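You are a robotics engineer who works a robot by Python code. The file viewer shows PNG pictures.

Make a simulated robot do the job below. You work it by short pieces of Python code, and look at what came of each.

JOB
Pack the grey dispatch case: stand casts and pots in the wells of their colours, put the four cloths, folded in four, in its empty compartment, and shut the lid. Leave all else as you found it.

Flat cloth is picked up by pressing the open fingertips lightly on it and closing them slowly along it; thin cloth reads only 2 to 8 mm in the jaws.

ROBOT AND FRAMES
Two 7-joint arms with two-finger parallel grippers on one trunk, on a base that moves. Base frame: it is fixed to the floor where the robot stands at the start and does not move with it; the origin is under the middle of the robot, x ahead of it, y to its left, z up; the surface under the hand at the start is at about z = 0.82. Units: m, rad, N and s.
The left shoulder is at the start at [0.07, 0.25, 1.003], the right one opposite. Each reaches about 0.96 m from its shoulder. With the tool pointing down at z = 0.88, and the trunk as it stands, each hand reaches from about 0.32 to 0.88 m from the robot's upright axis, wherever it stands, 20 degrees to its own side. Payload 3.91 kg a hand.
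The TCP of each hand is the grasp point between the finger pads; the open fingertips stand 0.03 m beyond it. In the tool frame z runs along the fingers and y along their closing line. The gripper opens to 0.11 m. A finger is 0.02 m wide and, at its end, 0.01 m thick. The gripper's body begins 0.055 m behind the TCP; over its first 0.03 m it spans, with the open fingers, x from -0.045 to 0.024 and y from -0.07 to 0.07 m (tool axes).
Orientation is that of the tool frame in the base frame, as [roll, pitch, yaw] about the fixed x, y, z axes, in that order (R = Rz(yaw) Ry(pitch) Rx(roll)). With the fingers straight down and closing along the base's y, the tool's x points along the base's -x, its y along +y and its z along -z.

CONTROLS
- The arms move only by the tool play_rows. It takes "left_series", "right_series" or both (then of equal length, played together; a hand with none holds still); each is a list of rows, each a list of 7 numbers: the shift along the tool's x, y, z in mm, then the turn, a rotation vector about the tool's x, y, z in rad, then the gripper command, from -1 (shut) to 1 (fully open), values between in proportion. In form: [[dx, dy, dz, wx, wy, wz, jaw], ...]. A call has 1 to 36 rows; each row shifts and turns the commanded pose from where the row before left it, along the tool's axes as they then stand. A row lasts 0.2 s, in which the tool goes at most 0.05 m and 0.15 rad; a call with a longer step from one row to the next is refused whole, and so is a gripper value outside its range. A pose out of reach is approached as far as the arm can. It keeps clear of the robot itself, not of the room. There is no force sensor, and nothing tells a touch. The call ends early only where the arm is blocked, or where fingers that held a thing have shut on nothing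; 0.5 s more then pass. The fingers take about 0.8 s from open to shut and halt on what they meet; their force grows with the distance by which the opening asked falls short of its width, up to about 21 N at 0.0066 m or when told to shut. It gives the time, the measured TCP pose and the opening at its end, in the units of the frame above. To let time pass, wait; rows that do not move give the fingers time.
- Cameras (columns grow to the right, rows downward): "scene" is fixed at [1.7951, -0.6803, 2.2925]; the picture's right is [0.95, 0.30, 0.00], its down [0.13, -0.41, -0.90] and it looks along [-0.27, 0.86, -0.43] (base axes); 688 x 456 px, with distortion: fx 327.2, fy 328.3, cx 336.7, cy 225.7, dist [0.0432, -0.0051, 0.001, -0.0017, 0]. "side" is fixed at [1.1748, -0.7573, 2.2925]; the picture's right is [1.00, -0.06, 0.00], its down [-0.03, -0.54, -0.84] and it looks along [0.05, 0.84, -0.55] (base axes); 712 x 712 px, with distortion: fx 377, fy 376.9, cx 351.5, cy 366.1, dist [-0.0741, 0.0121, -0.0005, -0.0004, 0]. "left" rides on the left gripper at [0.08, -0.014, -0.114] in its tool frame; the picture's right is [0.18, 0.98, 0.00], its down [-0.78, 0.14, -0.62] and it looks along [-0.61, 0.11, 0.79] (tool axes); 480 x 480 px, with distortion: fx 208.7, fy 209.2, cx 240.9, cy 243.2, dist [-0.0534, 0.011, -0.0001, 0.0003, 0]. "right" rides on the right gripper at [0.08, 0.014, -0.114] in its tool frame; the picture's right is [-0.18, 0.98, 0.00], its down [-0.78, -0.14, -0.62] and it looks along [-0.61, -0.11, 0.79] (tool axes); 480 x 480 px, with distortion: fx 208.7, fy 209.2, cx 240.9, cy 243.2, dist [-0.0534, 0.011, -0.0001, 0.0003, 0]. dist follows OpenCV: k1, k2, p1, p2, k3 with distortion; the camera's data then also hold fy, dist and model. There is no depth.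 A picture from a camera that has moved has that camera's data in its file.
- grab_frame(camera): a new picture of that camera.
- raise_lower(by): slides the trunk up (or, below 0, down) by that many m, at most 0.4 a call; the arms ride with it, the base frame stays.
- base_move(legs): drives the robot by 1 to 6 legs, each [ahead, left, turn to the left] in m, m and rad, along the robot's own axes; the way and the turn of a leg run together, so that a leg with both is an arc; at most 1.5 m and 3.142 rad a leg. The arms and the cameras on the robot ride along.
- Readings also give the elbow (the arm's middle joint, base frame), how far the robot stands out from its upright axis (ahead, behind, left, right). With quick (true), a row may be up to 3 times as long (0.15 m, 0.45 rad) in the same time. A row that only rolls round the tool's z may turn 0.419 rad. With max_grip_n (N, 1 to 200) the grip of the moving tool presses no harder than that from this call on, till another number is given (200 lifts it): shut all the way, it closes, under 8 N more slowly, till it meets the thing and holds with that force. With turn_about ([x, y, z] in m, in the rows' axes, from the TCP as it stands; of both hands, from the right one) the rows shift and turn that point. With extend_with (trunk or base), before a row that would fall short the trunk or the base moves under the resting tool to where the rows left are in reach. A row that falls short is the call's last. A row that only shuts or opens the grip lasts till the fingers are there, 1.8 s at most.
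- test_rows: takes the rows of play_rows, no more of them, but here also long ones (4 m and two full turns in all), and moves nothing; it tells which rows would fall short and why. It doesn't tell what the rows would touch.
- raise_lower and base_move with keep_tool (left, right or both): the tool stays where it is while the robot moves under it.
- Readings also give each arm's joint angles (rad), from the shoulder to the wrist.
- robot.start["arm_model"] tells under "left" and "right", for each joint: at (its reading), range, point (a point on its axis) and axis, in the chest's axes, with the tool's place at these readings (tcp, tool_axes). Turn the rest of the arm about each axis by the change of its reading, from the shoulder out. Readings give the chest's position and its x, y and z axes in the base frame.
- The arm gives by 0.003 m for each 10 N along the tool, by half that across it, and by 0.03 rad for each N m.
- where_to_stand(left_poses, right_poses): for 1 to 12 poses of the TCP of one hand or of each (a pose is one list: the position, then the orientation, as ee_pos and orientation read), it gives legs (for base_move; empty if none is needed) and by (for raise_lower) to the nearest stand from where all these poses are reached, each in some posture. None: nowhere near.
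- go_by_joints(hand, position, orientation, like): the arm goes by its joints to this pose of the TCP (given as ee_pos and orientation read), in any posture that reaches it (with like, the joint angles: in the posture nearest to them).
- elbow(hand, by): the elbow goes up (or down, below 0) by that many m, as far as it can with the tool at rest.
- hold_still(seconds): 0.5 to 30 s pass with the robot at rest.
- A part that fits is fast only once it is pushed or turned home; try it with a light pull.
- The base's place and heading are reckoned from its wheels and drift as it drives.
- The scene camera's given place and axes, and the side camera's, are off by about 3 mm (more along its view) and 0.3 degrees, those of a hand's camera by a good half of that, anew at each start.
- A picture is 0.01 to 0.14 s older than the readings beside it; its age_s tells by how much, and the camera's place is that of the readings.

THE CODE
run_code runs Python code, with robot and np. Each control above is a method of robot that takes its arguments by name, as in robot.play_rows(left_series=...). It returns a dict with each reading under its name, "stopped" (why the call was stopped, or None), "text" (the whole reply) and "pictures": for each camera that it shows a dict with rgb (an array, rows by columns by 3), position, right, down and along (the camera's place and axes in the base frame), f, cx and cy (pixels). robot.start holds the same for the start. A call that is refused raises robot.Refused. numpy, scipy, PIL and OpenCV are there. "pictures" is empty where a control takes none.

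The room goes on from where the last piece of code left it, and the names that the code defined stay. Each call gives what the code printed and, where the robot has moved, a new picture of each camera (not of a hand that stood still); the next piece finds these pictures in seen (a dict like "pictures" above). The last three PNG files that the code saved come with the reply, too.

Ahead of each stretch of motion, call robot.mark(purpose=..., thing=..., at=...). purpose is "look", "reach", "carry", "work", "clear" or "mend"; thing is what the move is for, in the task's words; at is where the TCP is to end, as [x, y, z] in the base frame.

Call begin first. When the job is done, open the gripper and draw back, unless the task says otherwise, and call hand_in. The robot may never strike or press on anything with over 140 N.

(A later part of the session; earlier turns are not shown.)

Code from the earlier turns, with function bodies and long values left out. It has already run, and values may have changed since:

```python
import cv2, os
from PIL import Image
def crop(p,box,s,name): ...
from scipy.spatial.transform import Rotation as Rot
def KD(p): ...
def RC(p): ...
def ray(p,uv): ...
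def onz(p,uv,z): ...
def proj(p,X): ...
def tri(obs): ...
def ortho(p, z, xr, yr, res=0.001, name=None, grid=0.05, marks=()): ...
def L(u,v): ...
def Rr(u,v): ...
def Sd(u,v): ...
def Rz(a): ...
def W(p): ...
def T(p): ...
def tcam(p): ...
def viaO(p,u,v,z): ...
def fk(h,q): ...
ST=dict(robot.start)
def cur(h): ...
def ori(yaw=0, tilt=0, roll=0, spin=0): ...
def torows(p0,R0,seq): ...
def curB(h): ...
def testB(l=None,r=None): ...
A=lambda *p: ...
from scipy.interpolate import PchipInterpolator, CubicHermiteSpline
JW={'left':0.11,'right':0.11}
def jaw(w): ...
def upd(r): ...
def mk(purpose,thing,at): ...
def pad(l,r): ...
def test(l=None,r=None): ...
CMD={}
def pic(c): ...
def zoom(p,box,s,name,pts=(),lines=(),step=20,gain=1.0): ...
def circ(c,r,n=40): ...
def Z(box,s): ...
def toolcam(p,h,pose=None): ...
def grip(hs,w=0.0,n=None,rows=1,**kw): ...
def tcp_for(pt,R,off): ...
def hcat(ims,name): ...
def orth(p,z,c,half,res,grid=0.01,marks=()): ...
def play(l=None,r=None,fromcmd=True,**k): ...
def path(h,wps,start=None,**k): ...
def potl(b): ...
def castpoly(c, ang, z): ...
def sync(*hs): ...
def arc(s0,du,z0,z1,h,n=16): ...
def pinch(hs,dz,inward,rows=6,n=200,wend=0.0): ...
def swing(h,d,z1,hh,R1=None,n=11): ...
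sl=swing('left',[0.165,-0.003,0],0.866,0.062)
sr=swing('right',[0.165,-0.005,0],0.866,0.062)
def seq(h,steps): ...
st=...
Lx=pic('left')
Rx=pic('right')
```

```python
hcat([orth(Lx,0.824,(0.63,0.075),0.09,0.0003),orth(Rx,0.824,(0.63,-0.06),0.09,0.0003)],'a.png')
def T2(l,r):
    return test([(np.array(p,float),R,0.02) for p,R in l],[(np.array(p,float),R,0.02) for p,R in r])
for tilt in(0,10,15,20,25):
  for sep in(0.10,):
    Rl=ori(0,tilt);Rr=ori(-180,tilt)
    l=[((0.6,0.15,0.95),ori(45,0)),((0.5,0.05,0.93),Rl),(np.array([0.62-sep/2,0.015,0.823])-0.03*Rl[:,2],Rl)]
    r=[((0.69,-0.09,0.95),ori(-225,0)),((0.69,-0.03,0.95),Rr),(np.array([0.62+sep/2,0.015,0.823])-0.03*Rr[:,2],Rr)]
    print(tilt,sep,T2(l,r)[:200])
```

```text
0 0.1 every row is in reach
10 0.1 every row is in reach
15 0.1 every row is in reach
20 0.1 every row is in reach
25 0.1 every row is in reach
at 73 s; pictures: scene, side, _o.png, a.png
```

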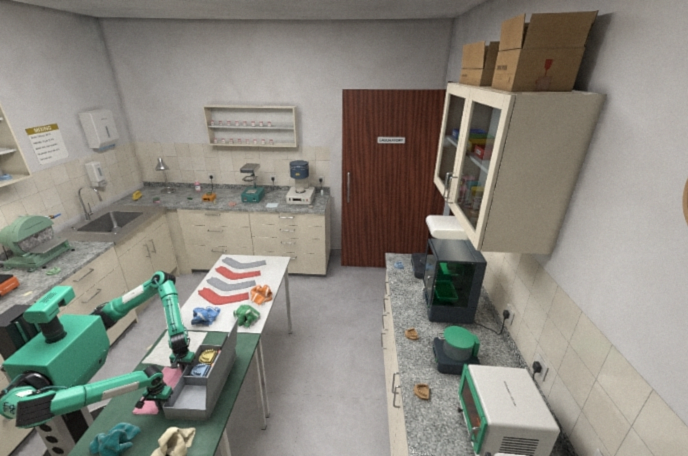

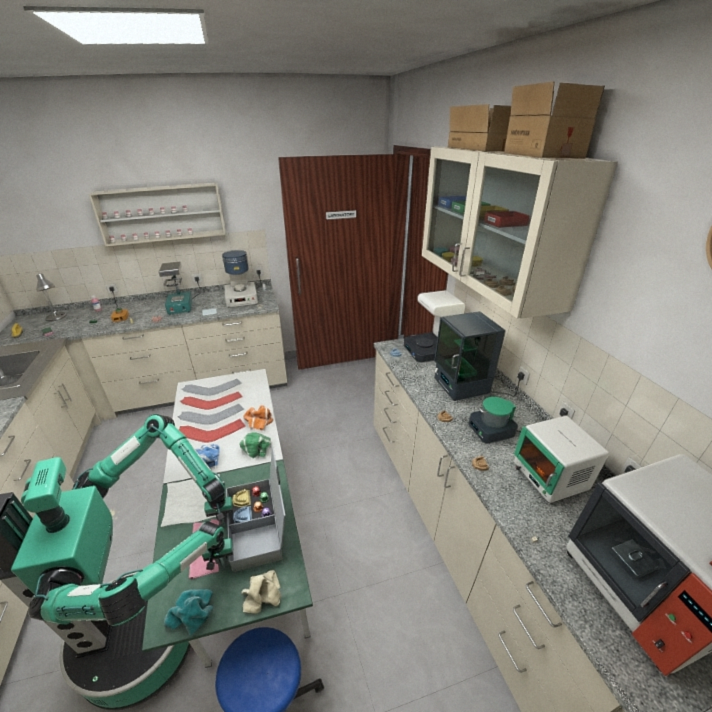

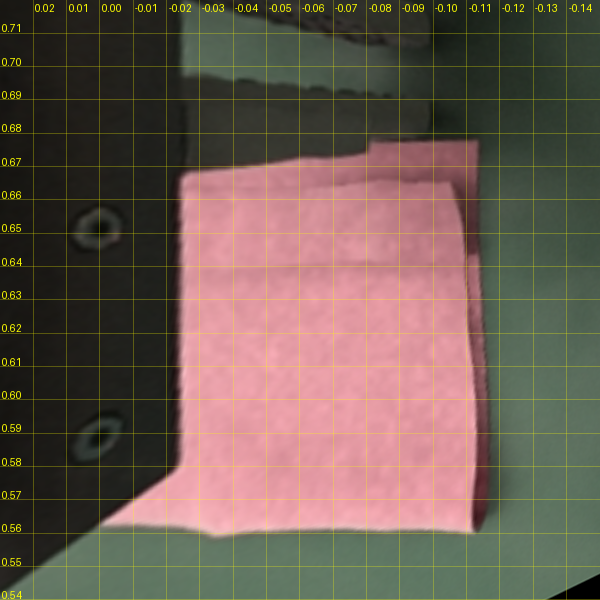

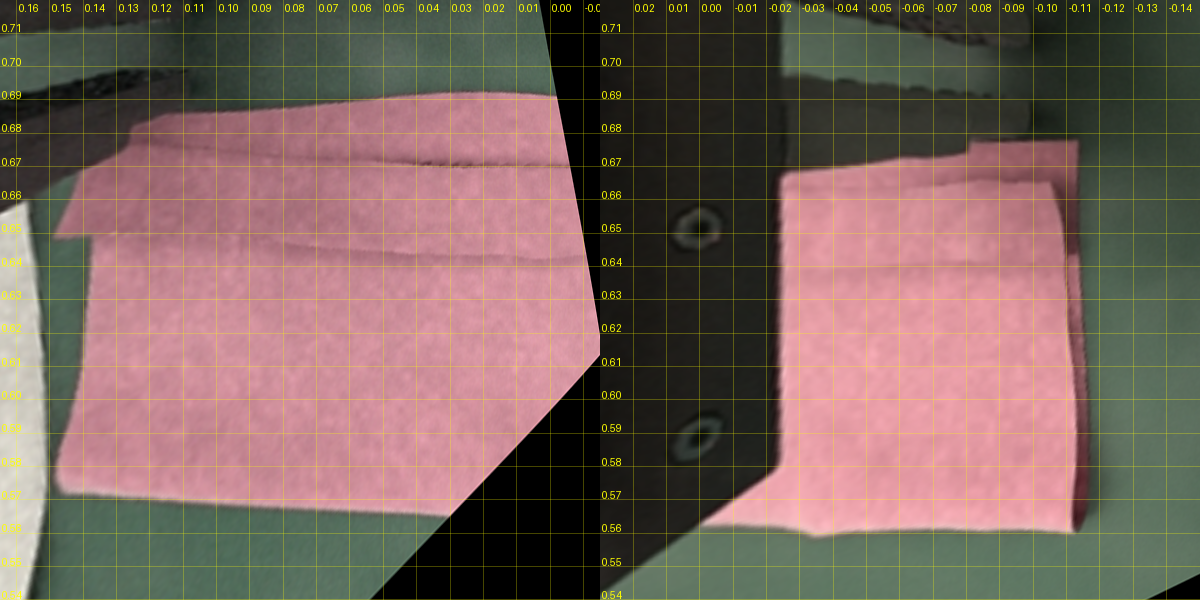

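```python
def absseq(h,pts,R=None):
    R=CMD[h][1] if R is None else R
    return [(np.array(p,float),R,w) for p,w in pts]
def stroke(h,ue,v,z):
    u0=ue+0.010+0.007
    p=CMD[h][0]
    pts=[((p[0]-0.012,v,z+0.012),0.014),((u0+0.006,v,z+0.012),0.014),((u0,v,z+0.005),0.014),((u0,v,z),0.014)]
    pts+=[((u0+d,v,z-d*0.015),0.014) for d in(0.004,0.011,0.019,0.027,0.035,0.042)]
    return absseq(h,pts)
sl=stroke('left',0.649,0.112,0.8537); sr=stroke('right',0.640,-0.085,0.8527)
mk('mend','pink cloth',sr[-1][0])
play(sl[:7],sr[:7],check=False)
La=pic('left');Ra=pic('right')
play(sl[7:],sr[7:],check=False)
Lx=pic('left');Rx=pic('right')
hcat([zoom(La,(140,0,440,280),2.5,None),zoom(Ra,(180,130,420,280),3,None)],'a.png')
hcat([zoom(Lx,(140,0,440,280),2.5,None),zoom(Rx,(180,130,420,280),3,None)],'b.png')
```

```text
left t=74.8 [0.6846 0.1112 0.8538] err mm [-0.4 -0.8  0.4] ang [ 0.003  0.004 -0.006] w 0.0139
right t=74.8 [ 0.676  -0.085   0.8522] err mm [-0.   0.  -0.2] ang [ 0.005  0.    -0.003] w 0.0134
left t=75.9 [0.7072 0.1113 0.8537] err mm [-0.8 -0.7  0.6] ang [ 0.003  0.004 -0.004] w 0.0139
right t=75.9 [ 0.6985 -0.0857  0.8523] err mm [-0.5 -0.7  0.2] ang [ 0.005  0.    -0.003] w 0.0135
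at 76 s; pictures: scene, right, left, side, a.png, b.png
```

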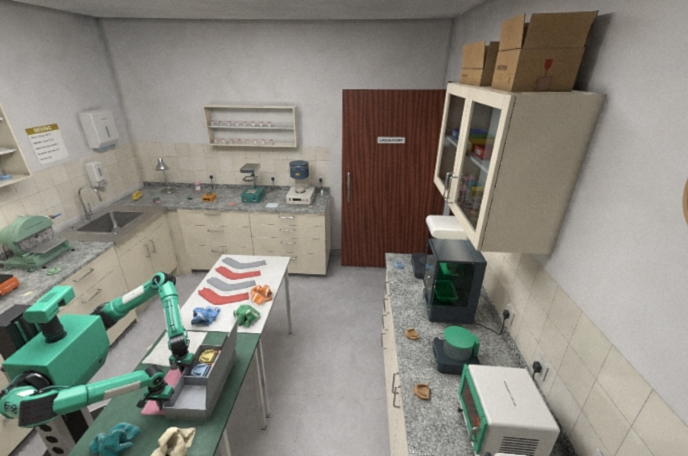

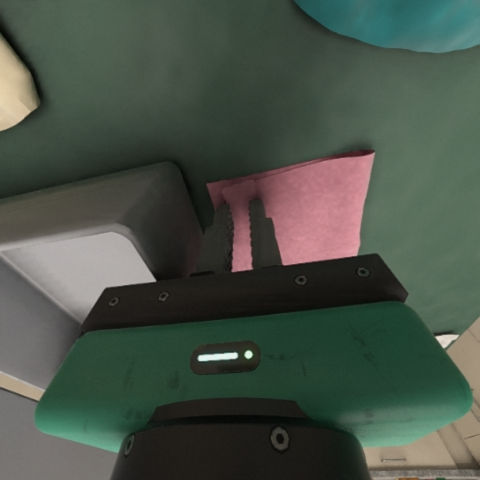

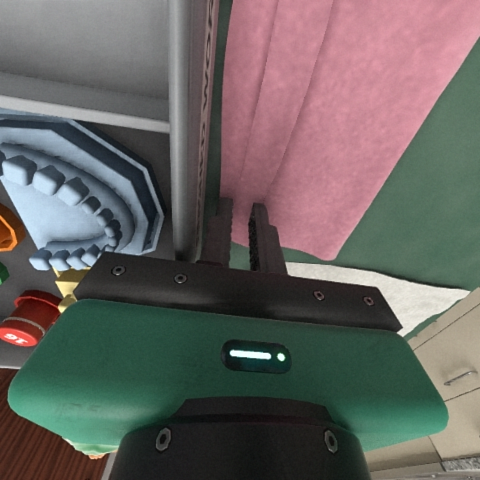

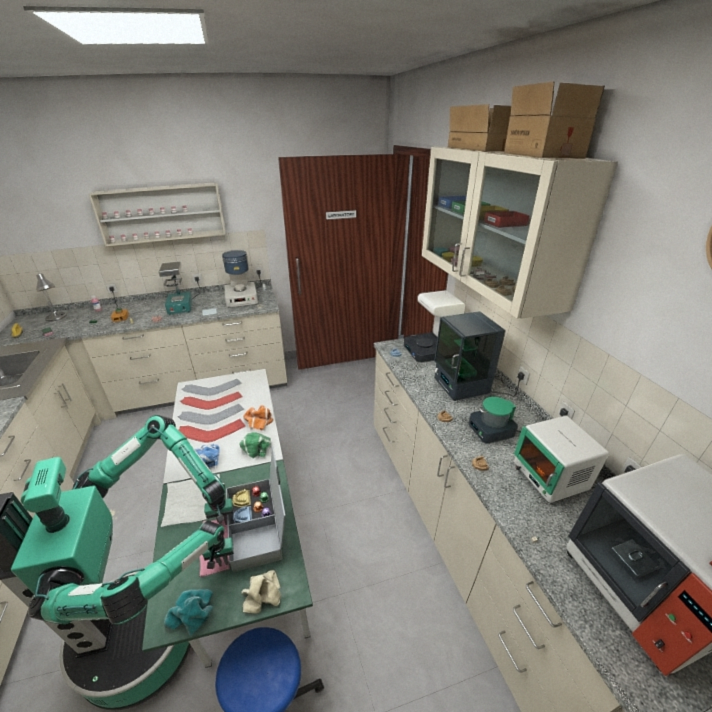

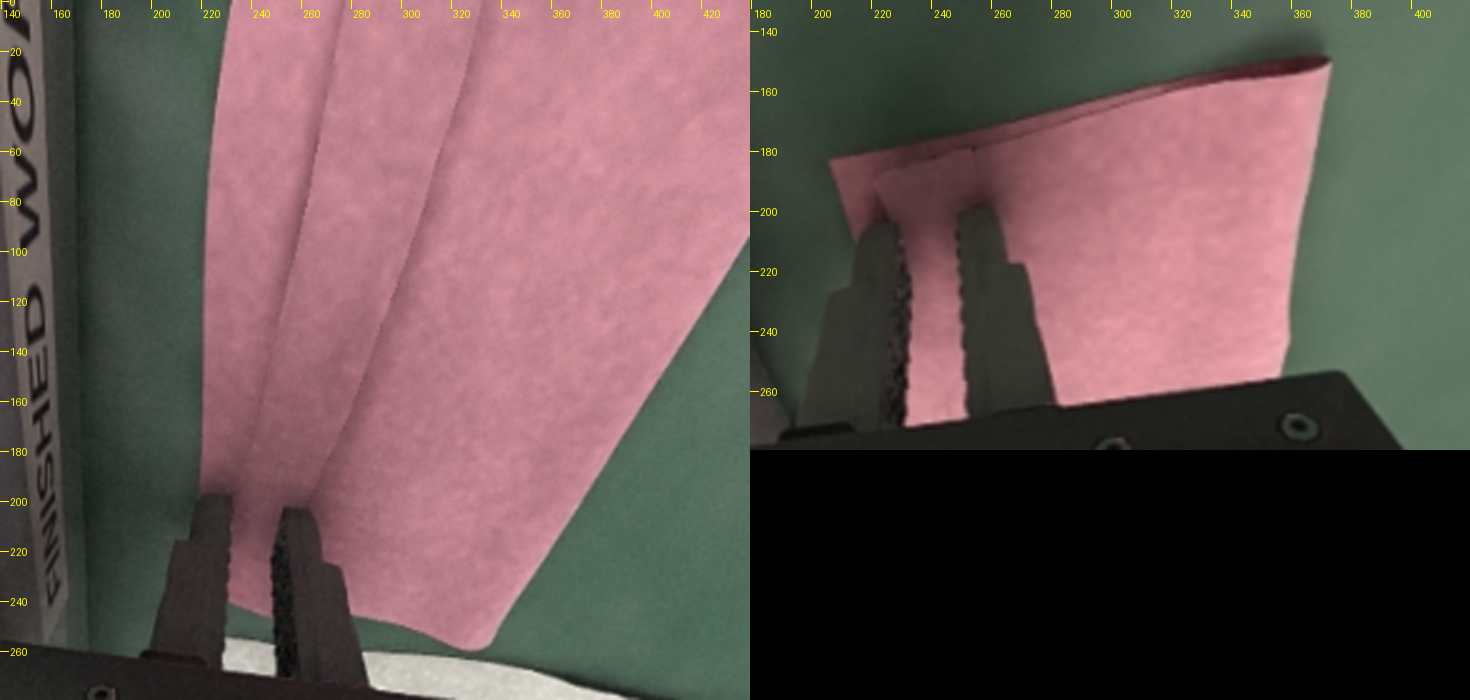

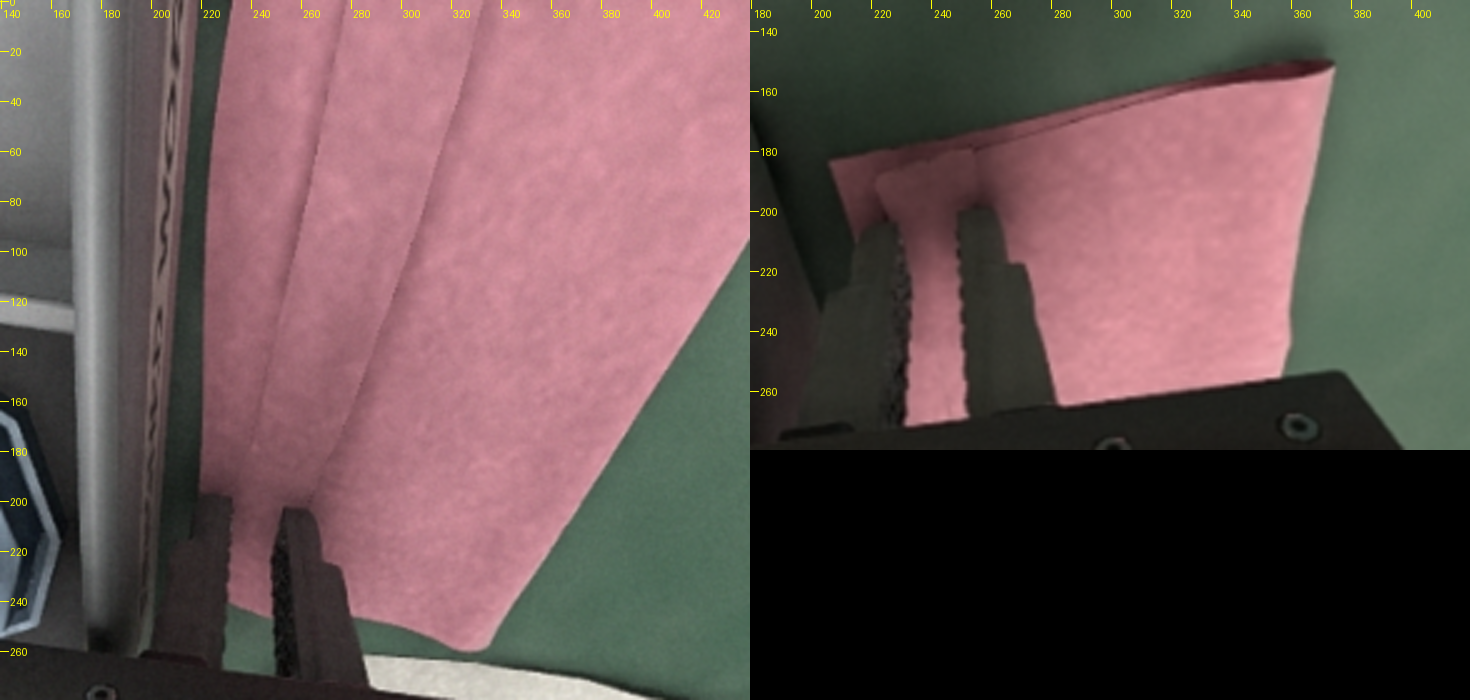

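```python
RL=ori(-90,0); RR=ori(90,0)
Pl=CMD['left'][0];Pr=CMD['right'][0]
sl=path('left',[(Pl+[-0.004,0,0.025],None),(np.array([0.66,0.12,0.91]),ori(40,0),0.02),(np.array([0.63,0.125,0.91]),ori(-30,0),0.028),(np.array([0.622,0.122,0.895]),RL,0.028)],w=0.135)
sr=path('right',[(Pr+[-0.004,0,0.025],None),(np.array([0.65,-0.09,0.91]),RR,0.028),(np.array([0.613,-0.09,0.895]),RR,0.028)],v=0.02)
mk('mend','pink cloth',sr[-1][0])
play(sl,sr); sync('left','right')
Lx=pic('left');Rx=pic('right')
hcat([orth(Lx,0.824,(0.66,0.09),0.09,0.0003),orth(Rx,0.824,(0.66,-0.06),0.09,0.0003)],'a.png')
```

```text
left t=82.3 [0.6216 0.1217 0.8945] err mm [-0.4 -0.3 -0.5] ang [ 0.004  0.002 -0.003] w 0.0289
right t=82.3 [ 0.613  -0.0903  0.895 ] err mm [-0.  -0.3 -0. ] ang [ 0.007 -0.001 -0.003] w 0.0275
at 82 s; pictures: scene, right, left, side, _o.png, a.png
```

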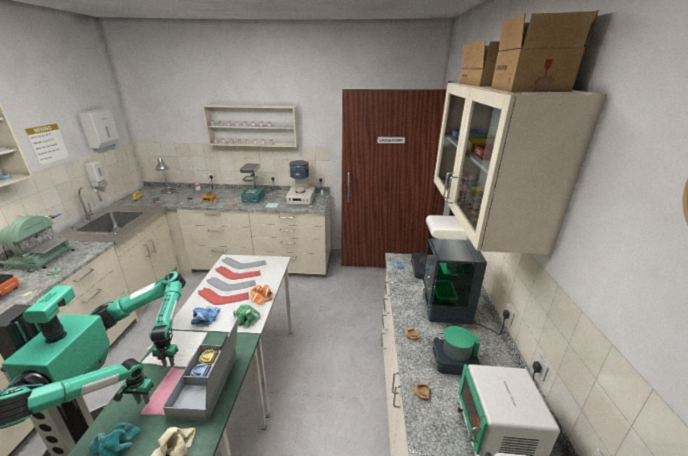

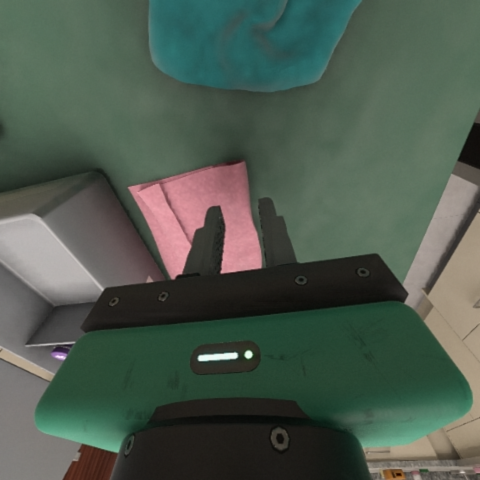

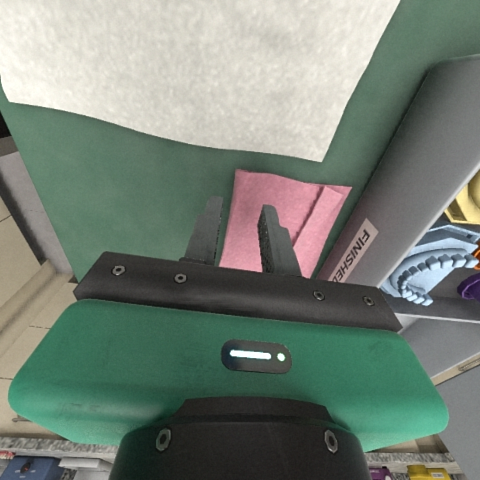

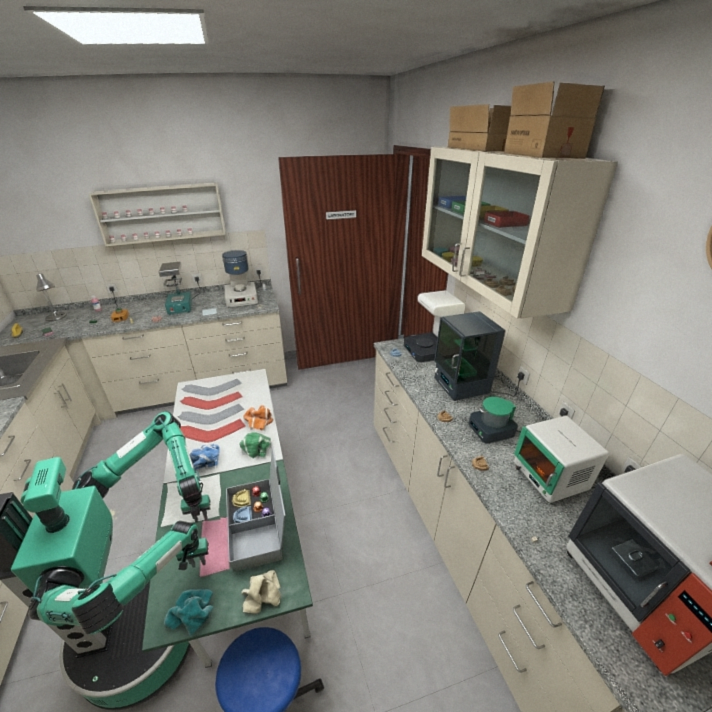

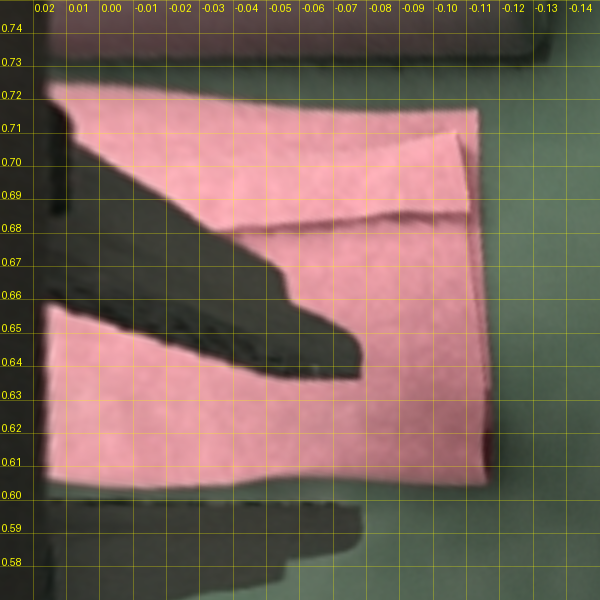

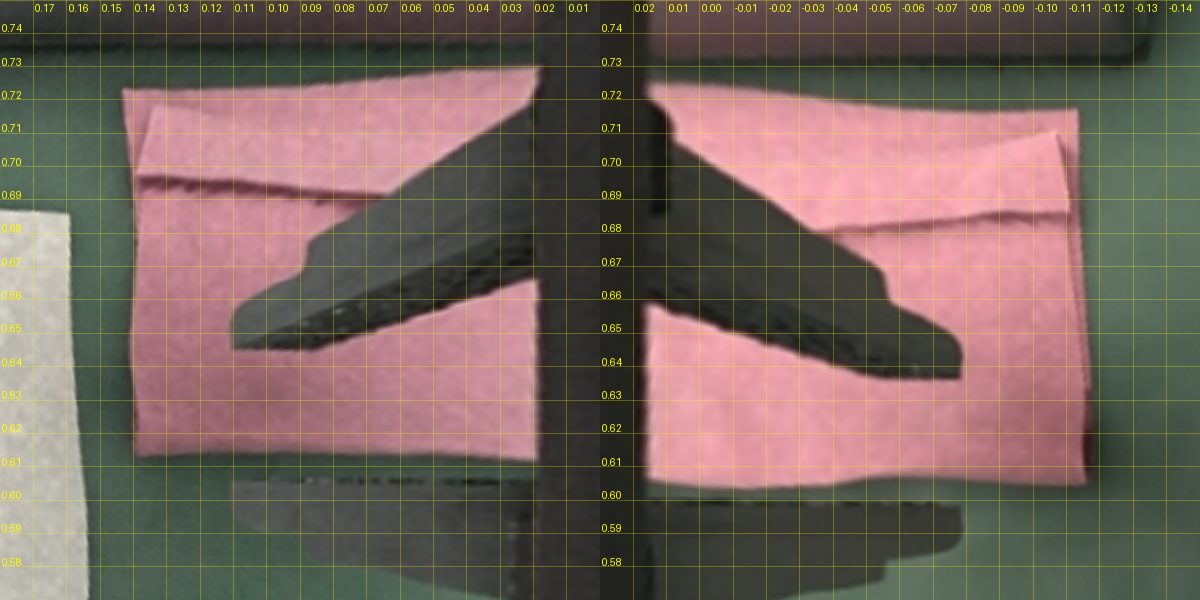

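```python
gl=np.array([0.625,0.120,0.8522]); gr=np.array([0.616,-0.094,0.8512])
sl=path('left',[(gl+[0,0,0.014],RL),(gl,RL,None,0.006)],v=0.025); sr=path('right',[(gr+[0,0,0.014],RR),(gr,RR,None,0.006)],v=0.025,n=len(sl))
mk('mend','pink cloth',gr)
play(sl,sr)
pinch(['left','right'],{'left':-0.001,'right':-0.001},{'left':[1,0,0],'right':[1,0,0]},rows=5)
Lx=pic('left');Rx=pic('right')
hcat([zoom(Lx,(180,150,380,280),3.5,None),zoom(Rx,(100,150,300,280),3.5,None)],'a.png')
```

```text
left t=83.6 [0.6249 0.1204 0.8524] err mm [-0.1  0.4  0.2] ang [-0.004  0.002 -0.001] w 0.0289
right t=83.6 [ 0.6155 -0.0946  0.8513] err mm [-0.5 -0.6  0.1] ang [-0.002 -0.     0.006] w 0.0275
left t=85.2 [0.6393 0.1199 0.8516] err mm [ 0.3 -0.1  0.4] ang [-0.004  0.005 -0.003] w 0.0027
right t=85.2 [ 0.6291 -0.0939  0.8511] err mm [-0.9  0.1  0.9] ang [-0.002 -0.002  0.006] w 0.0027
at 85 s; pictures: scene, right, left, side, a.png
```

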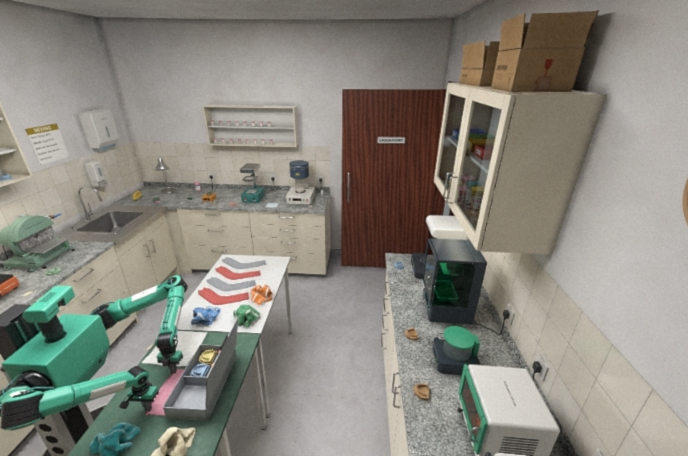

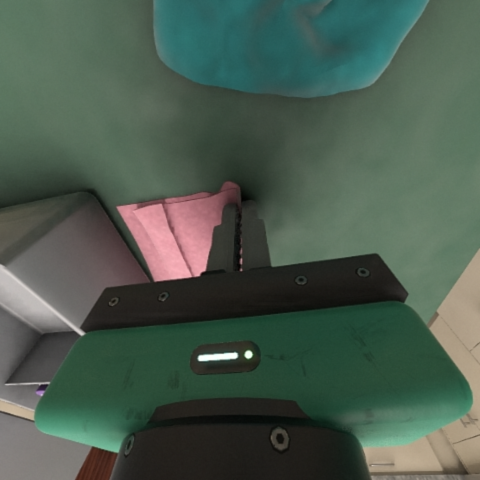

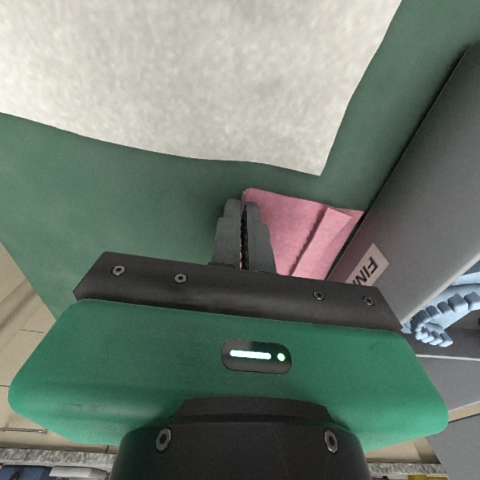

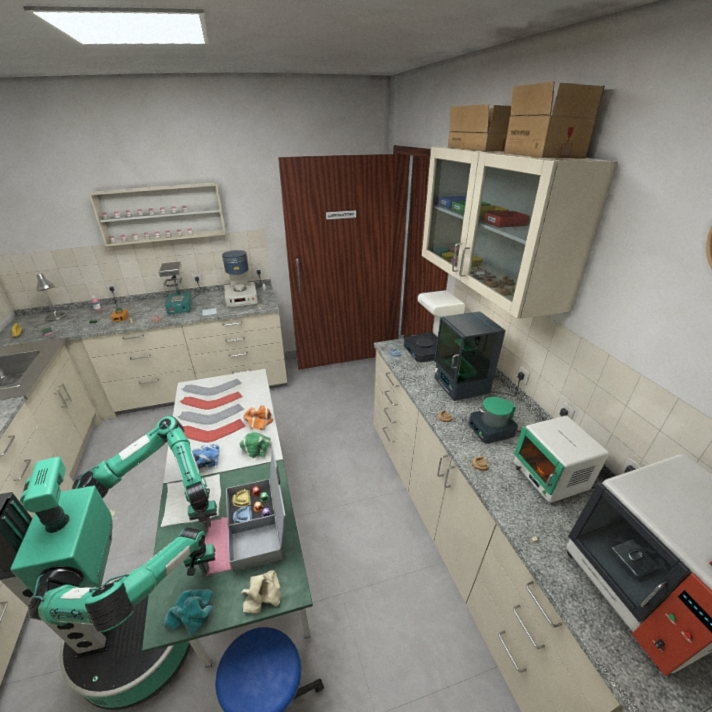

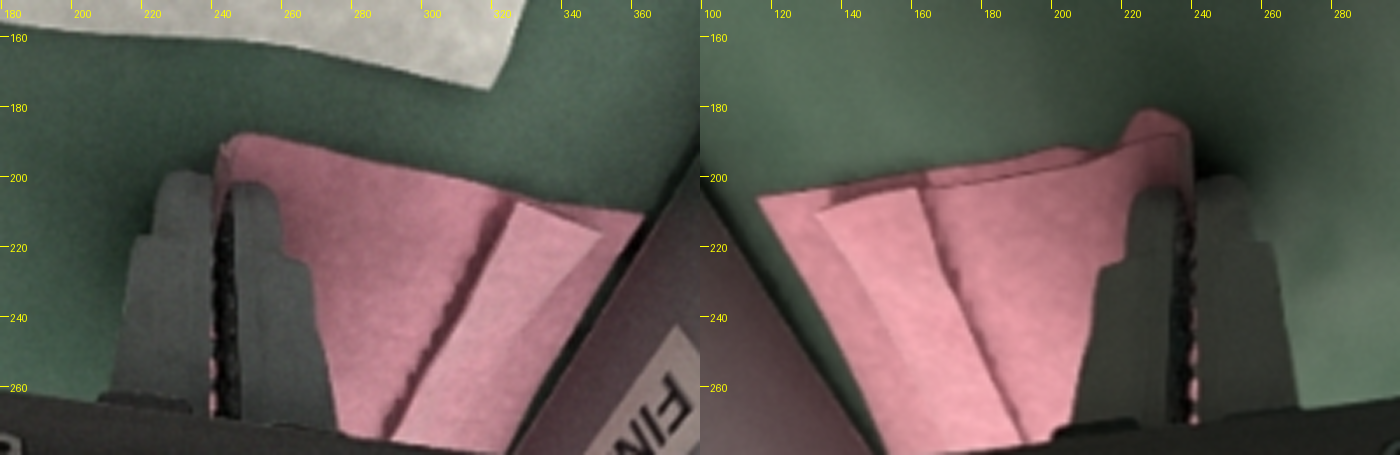

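```python
def pairpose(c,ang,sep,tl=0,tr=None,roll=0):
    """c: midpoint of the fingertips; ang 0: side by side (left hand at +v); ang 90: left hand near, right far"""
    tr=tl if tr is None else tr
    Q=Rz(np.radians(ang))@Rot.from_euler('y',-np.radians(roll)).as_matrix()
    Rl=Q@ori(-90,tl); Rr=Q@ori(90,tr); d=Q@np.array([0,sep/2,0]); c=np.array(c,float)
    return (c+d-0.03*Rl[:,2],Rl),(c-d-0.03*Rr[:,2],Rr)
def pairnow():
    tl=CMD['left'][0]+0.03*CMD['left'][1][:,2]; tr=CMD['right'][0]+0.03*CMD['right'][1][:,2]
    d=tl-tr; return (tl+tr)/2,np.degrees(np.arctan2(-d[0],d[1])),np.linalg.norm(d[:2])
def pairpath(k0,keys,durs,w=None):
    """k: [cx,cy,cz,ang,sep,tiltL,tiltR,roll]; the offset between k0 and the commanded poses is kept"""
    K=np.array([k0]+keys,float); ts=np.r_[0,np.cumsum(durs)]
    d=PchipInterpolator(ts,K).derivative()(ts); d[0]=0.3*(K[1]-K[0])/durs[0]; d[-1]=0.15*(K[-1]-K[-2])/durs[-1]
    sp=CubicHermiteSpline(ts,K,d)
    f=lambda k: pairpose(k[:3],k[3],k[4],k[5],k[6],k[7])
    l0,r0=f(K[0]); N=int(np.ceil(ts[-1]))
    while True:
        sl=[];sr=[]
        for t in np.linspace(0,ts[-1],N+1)[1:]:
            k=sp(t); l,r=f(k); Q=Rz(np.radians(k[3]-K[0][3]))
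            sl.append((l[0]+Q@(CMD['left'][0]-l0[0]),l[1],JW['left'] if w is None else w)); sr.append((r[0]+Q@(CMD['right'][0]-r0[0]),r[1],JW['right'] if w is None else w))
        ok=True
        for h,s in(('left',sl),('right',sr)):
            rows=np.array(torows(*CMD[h],[(p,R,0) for p,R,_ in s]))
            if np.linalg.norm(rows[:,:3],axis=1).max()>49 or np.linalg.norm(rows[:,3:6],axis=1).max()>0.146: ok=False
        if ok: return sl,sr
        N+=1
c,a,sep=pairnow(); print(c,a,sep)
k0=[*c,0,0.214,0,0,0]
keys=[[0.632,0.013,0.885,0,0.214,0,0,0],[0.61,0.02,0.955,20,0.214,0,0,0],[0.58,0.07,0.96,90,0.214,0,0,0]]
sl,sr=pairpath(k0,keys,[4,4,11])
print(len(sl),sl[-1][0],sr[-1][0])
s2l,s2r=pairpath(k0,keys+[[0.58,-0.07,0.83,90,0.214,0,0,0]],[4,4,11,8]); print(test(s2l,s2r))
mk('mend','pink cloth',sr[-1][0])
play(sl,sr)
print(ST['left_joint angles'],ST['right_joint angles'],T(ST['left_elbow']),T(ST['right_elbow']))
```

```text
[0.6345 0.013  0.8207] -2.4082164411282205 0.21418916872708574
19 [0.473  0.0745 0.9905] [0.687  0.0655 0.9895]
every row is in reach
left t=89.5 [0.4736 0.0746 0.9912] err mm [0.6 0.1 0.7] ang [-0.006 -0.007  0.008] w 0.0027
right t=89.5 [0.6856 0.0673 0.989 ] err mm [-1.4  1.8 -0.5] ang [-0.008 -0.     0.006] w 0.0027
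[2.436, 0.36, -1.897, 2.107, 2.299, -1.234, 1.487] [2.112, 0.209, -1.866, 1.452, -1.03, 1.491, 1.136] [0.41942676 0.42725425 1.2901    ] [ 0.5125097  -0.26038099  1.2028    ]
at 90 s; pictures: scene, right, left, side
```

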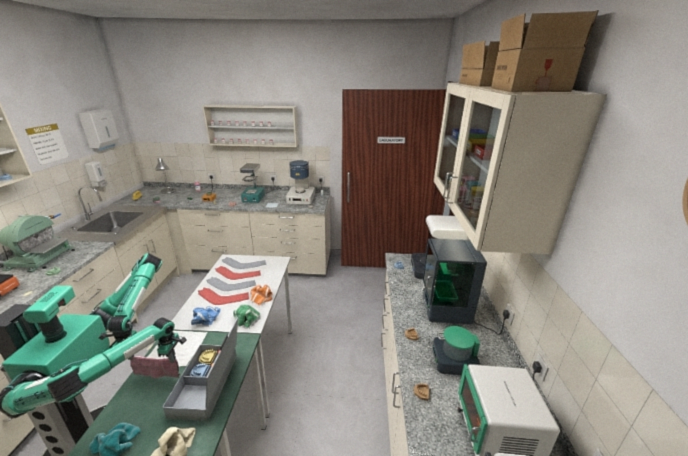

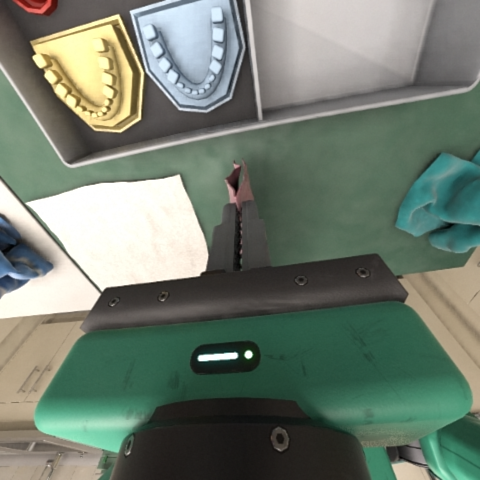

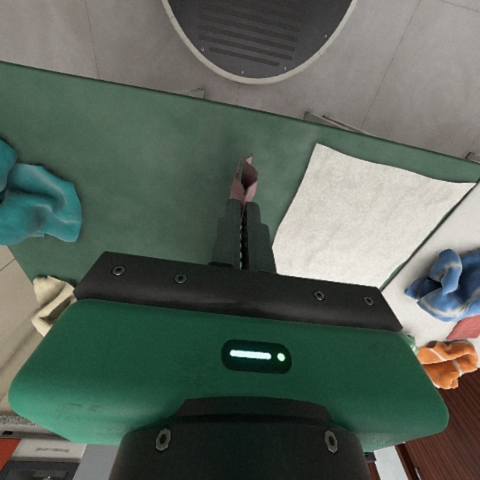

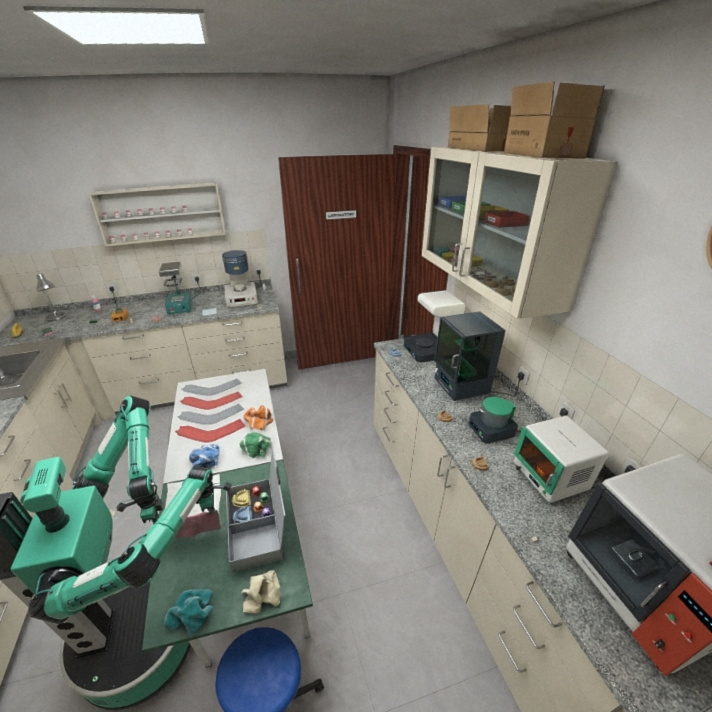

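```python
Lx=tcam(seen['left']);Rx=tcam(seen['right']);Sc=tcam(seen['scene']);Sx=tcam(seen['side'])
hcat([zoom(Lx,(215,140,275,215),9,None,gain=1.3),zoom(Rx,(210,145,270,220),9,None,gain=1.3)],'a.png')
hcat([zoom(Sc,(115,325,195,395),9,None,gain=1.4,lines=[[[0.455,0.07,0.86],[0.705,0.07,0.86]]]),zoom(Sx,(155,480,235,550),9,None,gain=1.4)],'b.png')
```

```text
at 90 s; pictures: a.png, b.png
```

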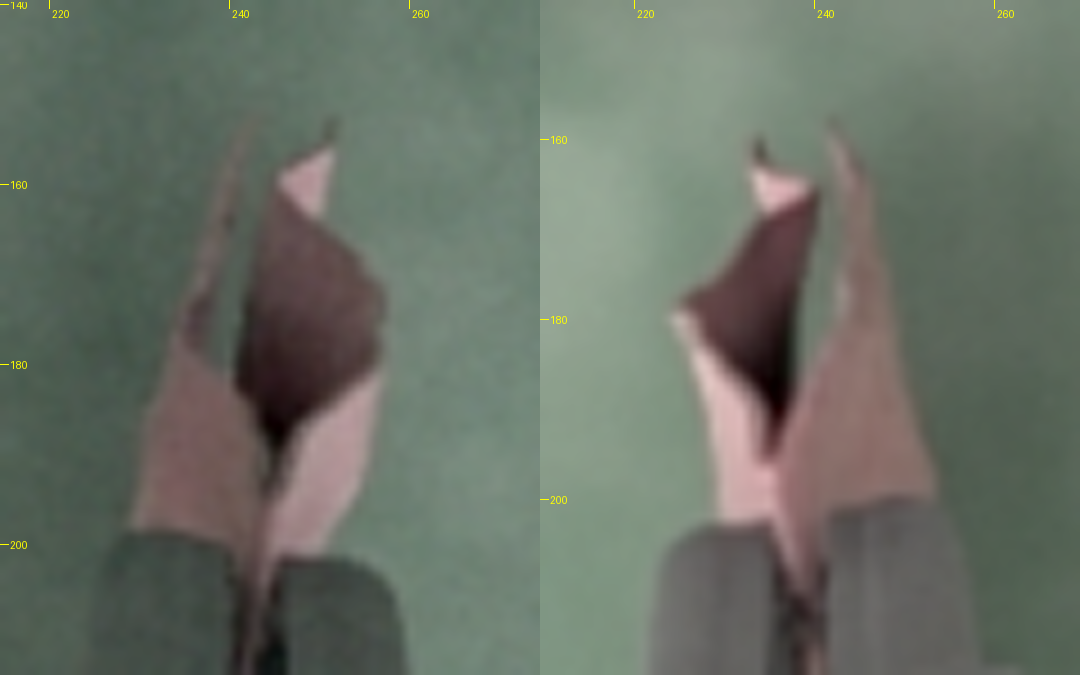

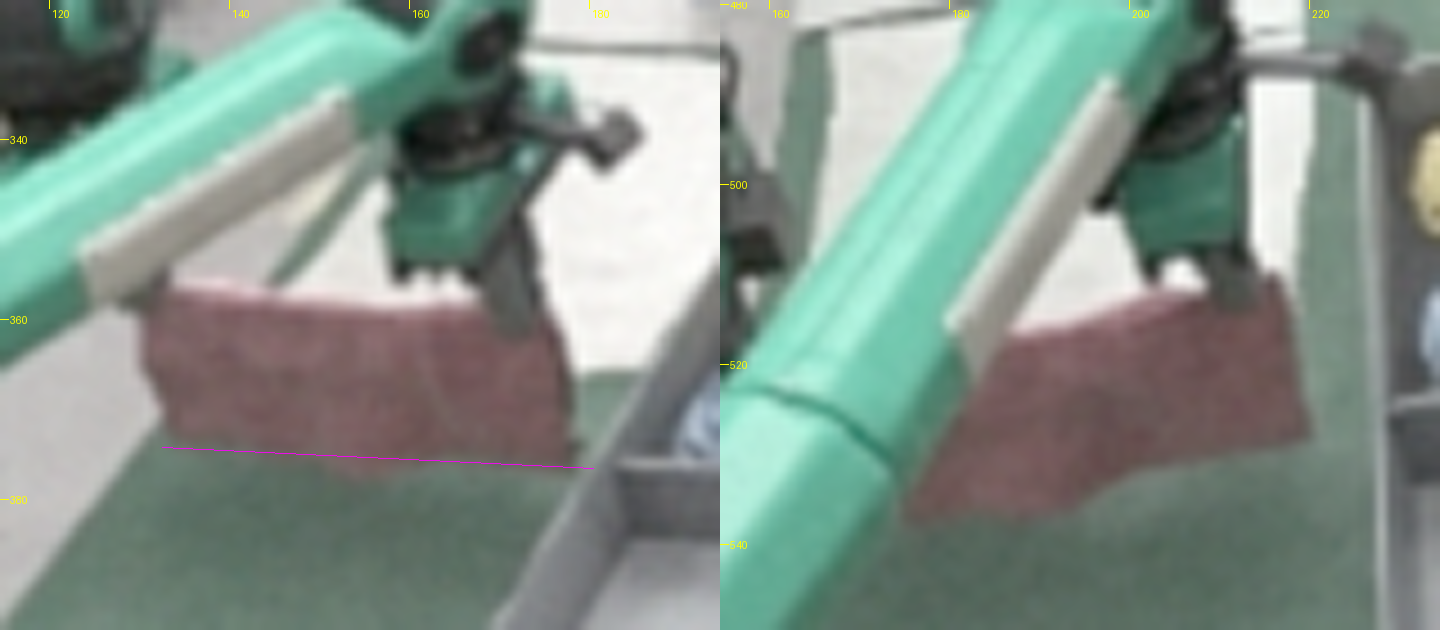

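```python
k0=[0.58,0.07,0.96,90,0.214,0,0,0]
keys=[[0.58,0.063,0.928,90,0.214,0,0,0],[0.58,0.03,0.893,90,0.214,0,0,0],[0.58,-0.015,0.855,90,0.214,0,0,0],[0.58,-0.06,0.828,90,0.214,0,0,0]]
sl,sr=pairpath(k0,keys,[2.5,2.5,3,3.5])
mk('carry','pink cloth',sr[-1][0])
play(sl,sr)
La=pic('left');Ra=pic('right')
st=[((0,-0.005,0),0.012),((0,-0.013,0),0.024),((0,-0.022,0.001),0.032),((0,-0.032,0.006),0.036),((0,-0.036,0.025),0.04),((0,-0.03,0.05),0.04)]
mk('clear','pink cloth',CMD['right'][0]+[0,-0.03,0.05])
play(seq('left',st),seq('right',st),check=False)
Lx=pic('left');Rx=pic('right')
hcat([zoom(La,(180,130,420,280),3,None),zoom(Ra,(60,130,300,280),3,None)],'a.png')
hcat([orth(Lx,0.823,(0.53,-0.02),0.11,0.00035),orth(Rx,0.823,(0.63,-0.02),0.11,0.00035)],'b.png')
```

```text
left t=93.1 [ 0.4738 -0.057   0.8593] err mm [ 0.8 -1.5  0.8] ang [ 0.001 -0.003  0.012] w 0.0027
right t=93.1 [ 0.6856 -0.0646  0.857 ] err mm [-1.4 -0.1 -0.5] ang [-0.006  0.003  0.008] w 0.0027
left t=94.8 [ 0.4731 -0.0861  0.9095] err mm [ 0.1 -0.6  1. ] ang [-0.002 -0.002  0.004] w 0.0397
right t=94.8 [ 0.6864 -0.0951  0.907 ] err mm [-0.6 -0.6 -0.5] ang [0.001 0.002 0.006] w 0.0396
at 95 s; pictures: scene, right, left, side, a.png, _o.png, b.png
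```

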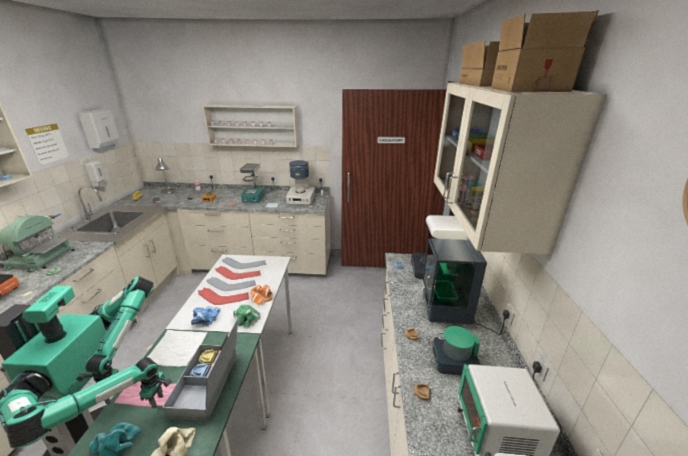

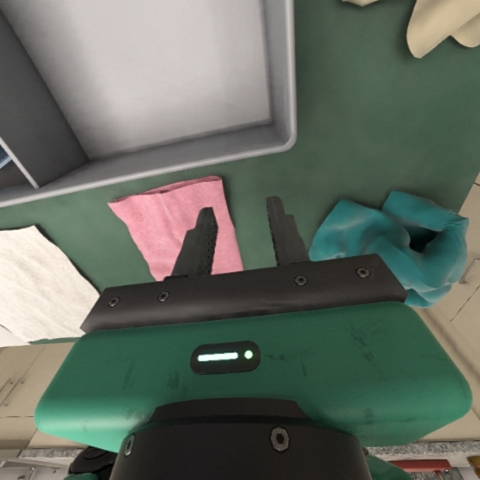

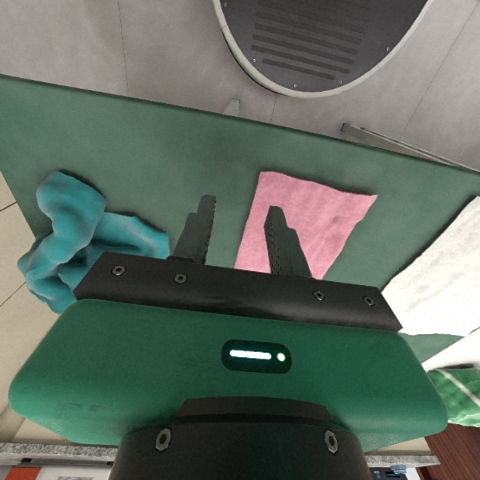

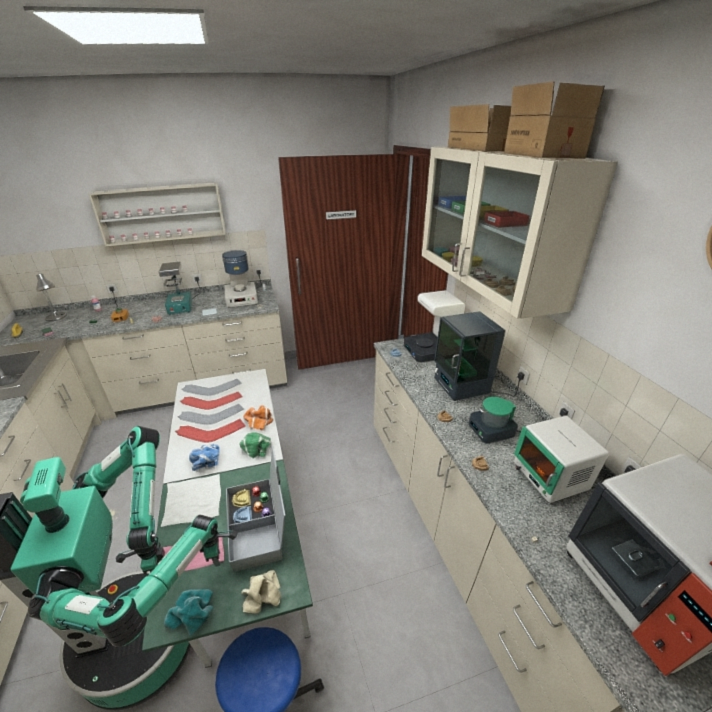

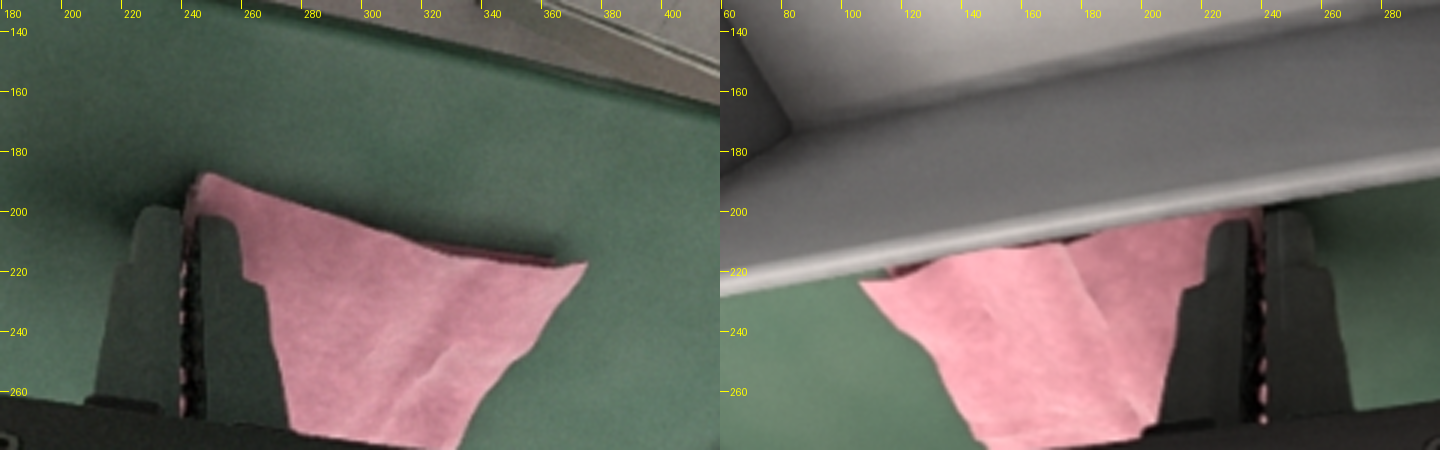

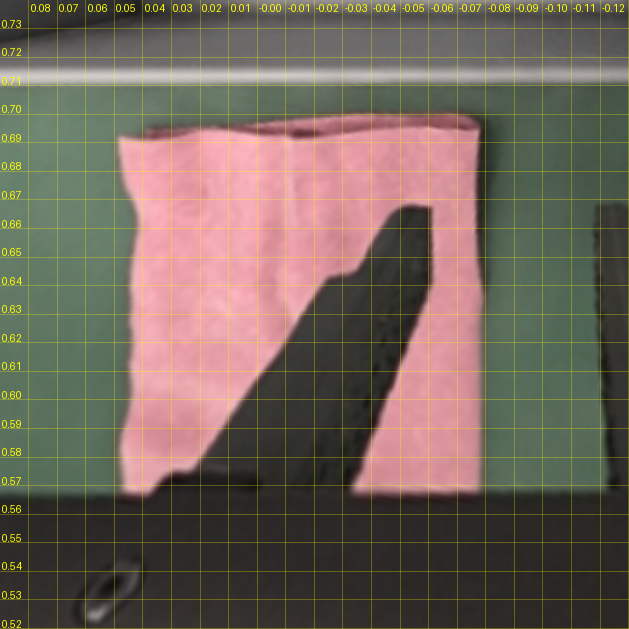

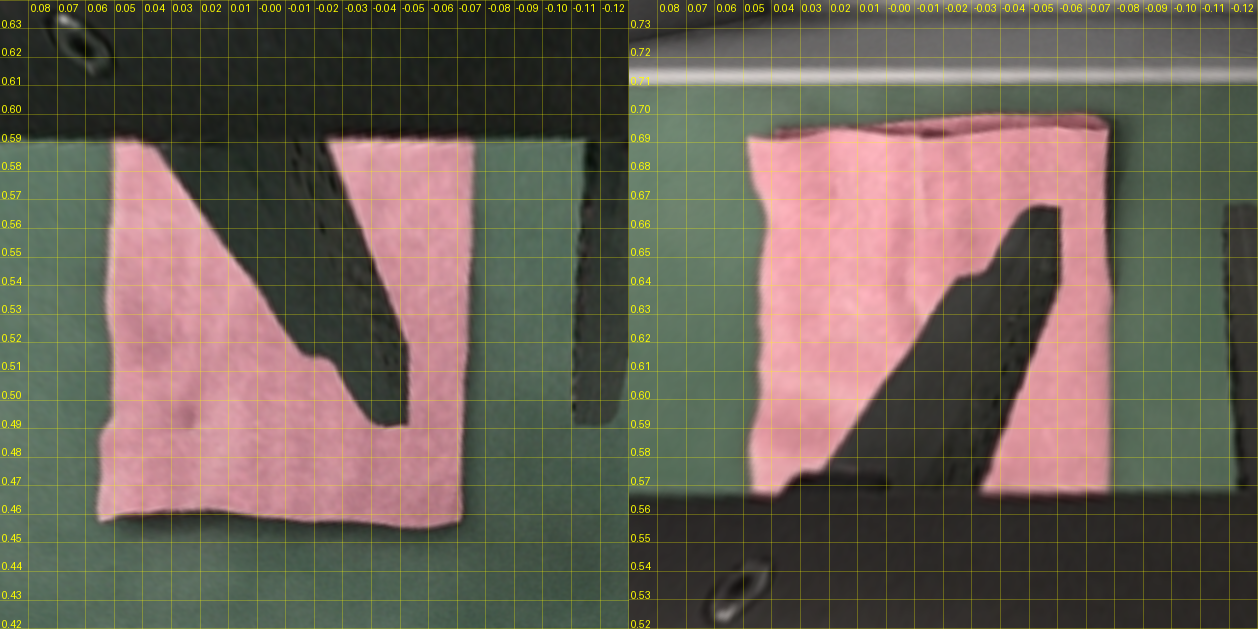

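```python
sync('left','right')
c,a,sep=pairnow(); print(c,a,sep)
k0=[*c,a,sep,0,0,0]
keys=[[0.577,-0.05,0.885,45,0.16,7,7,0],[0.577,-0.017,0.862,0,0.088,12,12,0]]
sl,sr=pairpath(k0,keys,[6.5,6.5],w=0.042)
mk('reach','pink cloth',sr[-1][0])
play(sl,sr); sync('left','right')
Lx=pic('left');Rx=pic('right')
ortho(Lx,0.824,(0.43,0.73),(-0.10,0.08),0.0004,'/tmp/1.png',0.01);ortho(Rx,0.823,(0.43,0.73),(-0.10,0.08),0.0004,'/tmp/2.png',0.01)
hcat([Image.open('/tmp/1.png'),Image.open('/tmp/2.png')],'a.png'); os.remove('/tmp/1.png');os.remove('/tmp/2.png')
```

```text
[ 0.57972937 -0.09059532  0.87825008] 87.58877368219454 0.2133446494108632
left t=98.1 [0.577  0.033  0.8919] err mm [-0.  -0.3 -0.7] ang [-0.006  0.004 -0.002] w 0.0427
right t=98.1 [ 0.5775 -0.0667  0.8894] err mm [ 0.5  0.6 -0.7] ang [-0.003 -0.002 -0.007] w 0.0426
at 98 s; pictures: scene, right, left, side, a.png
```

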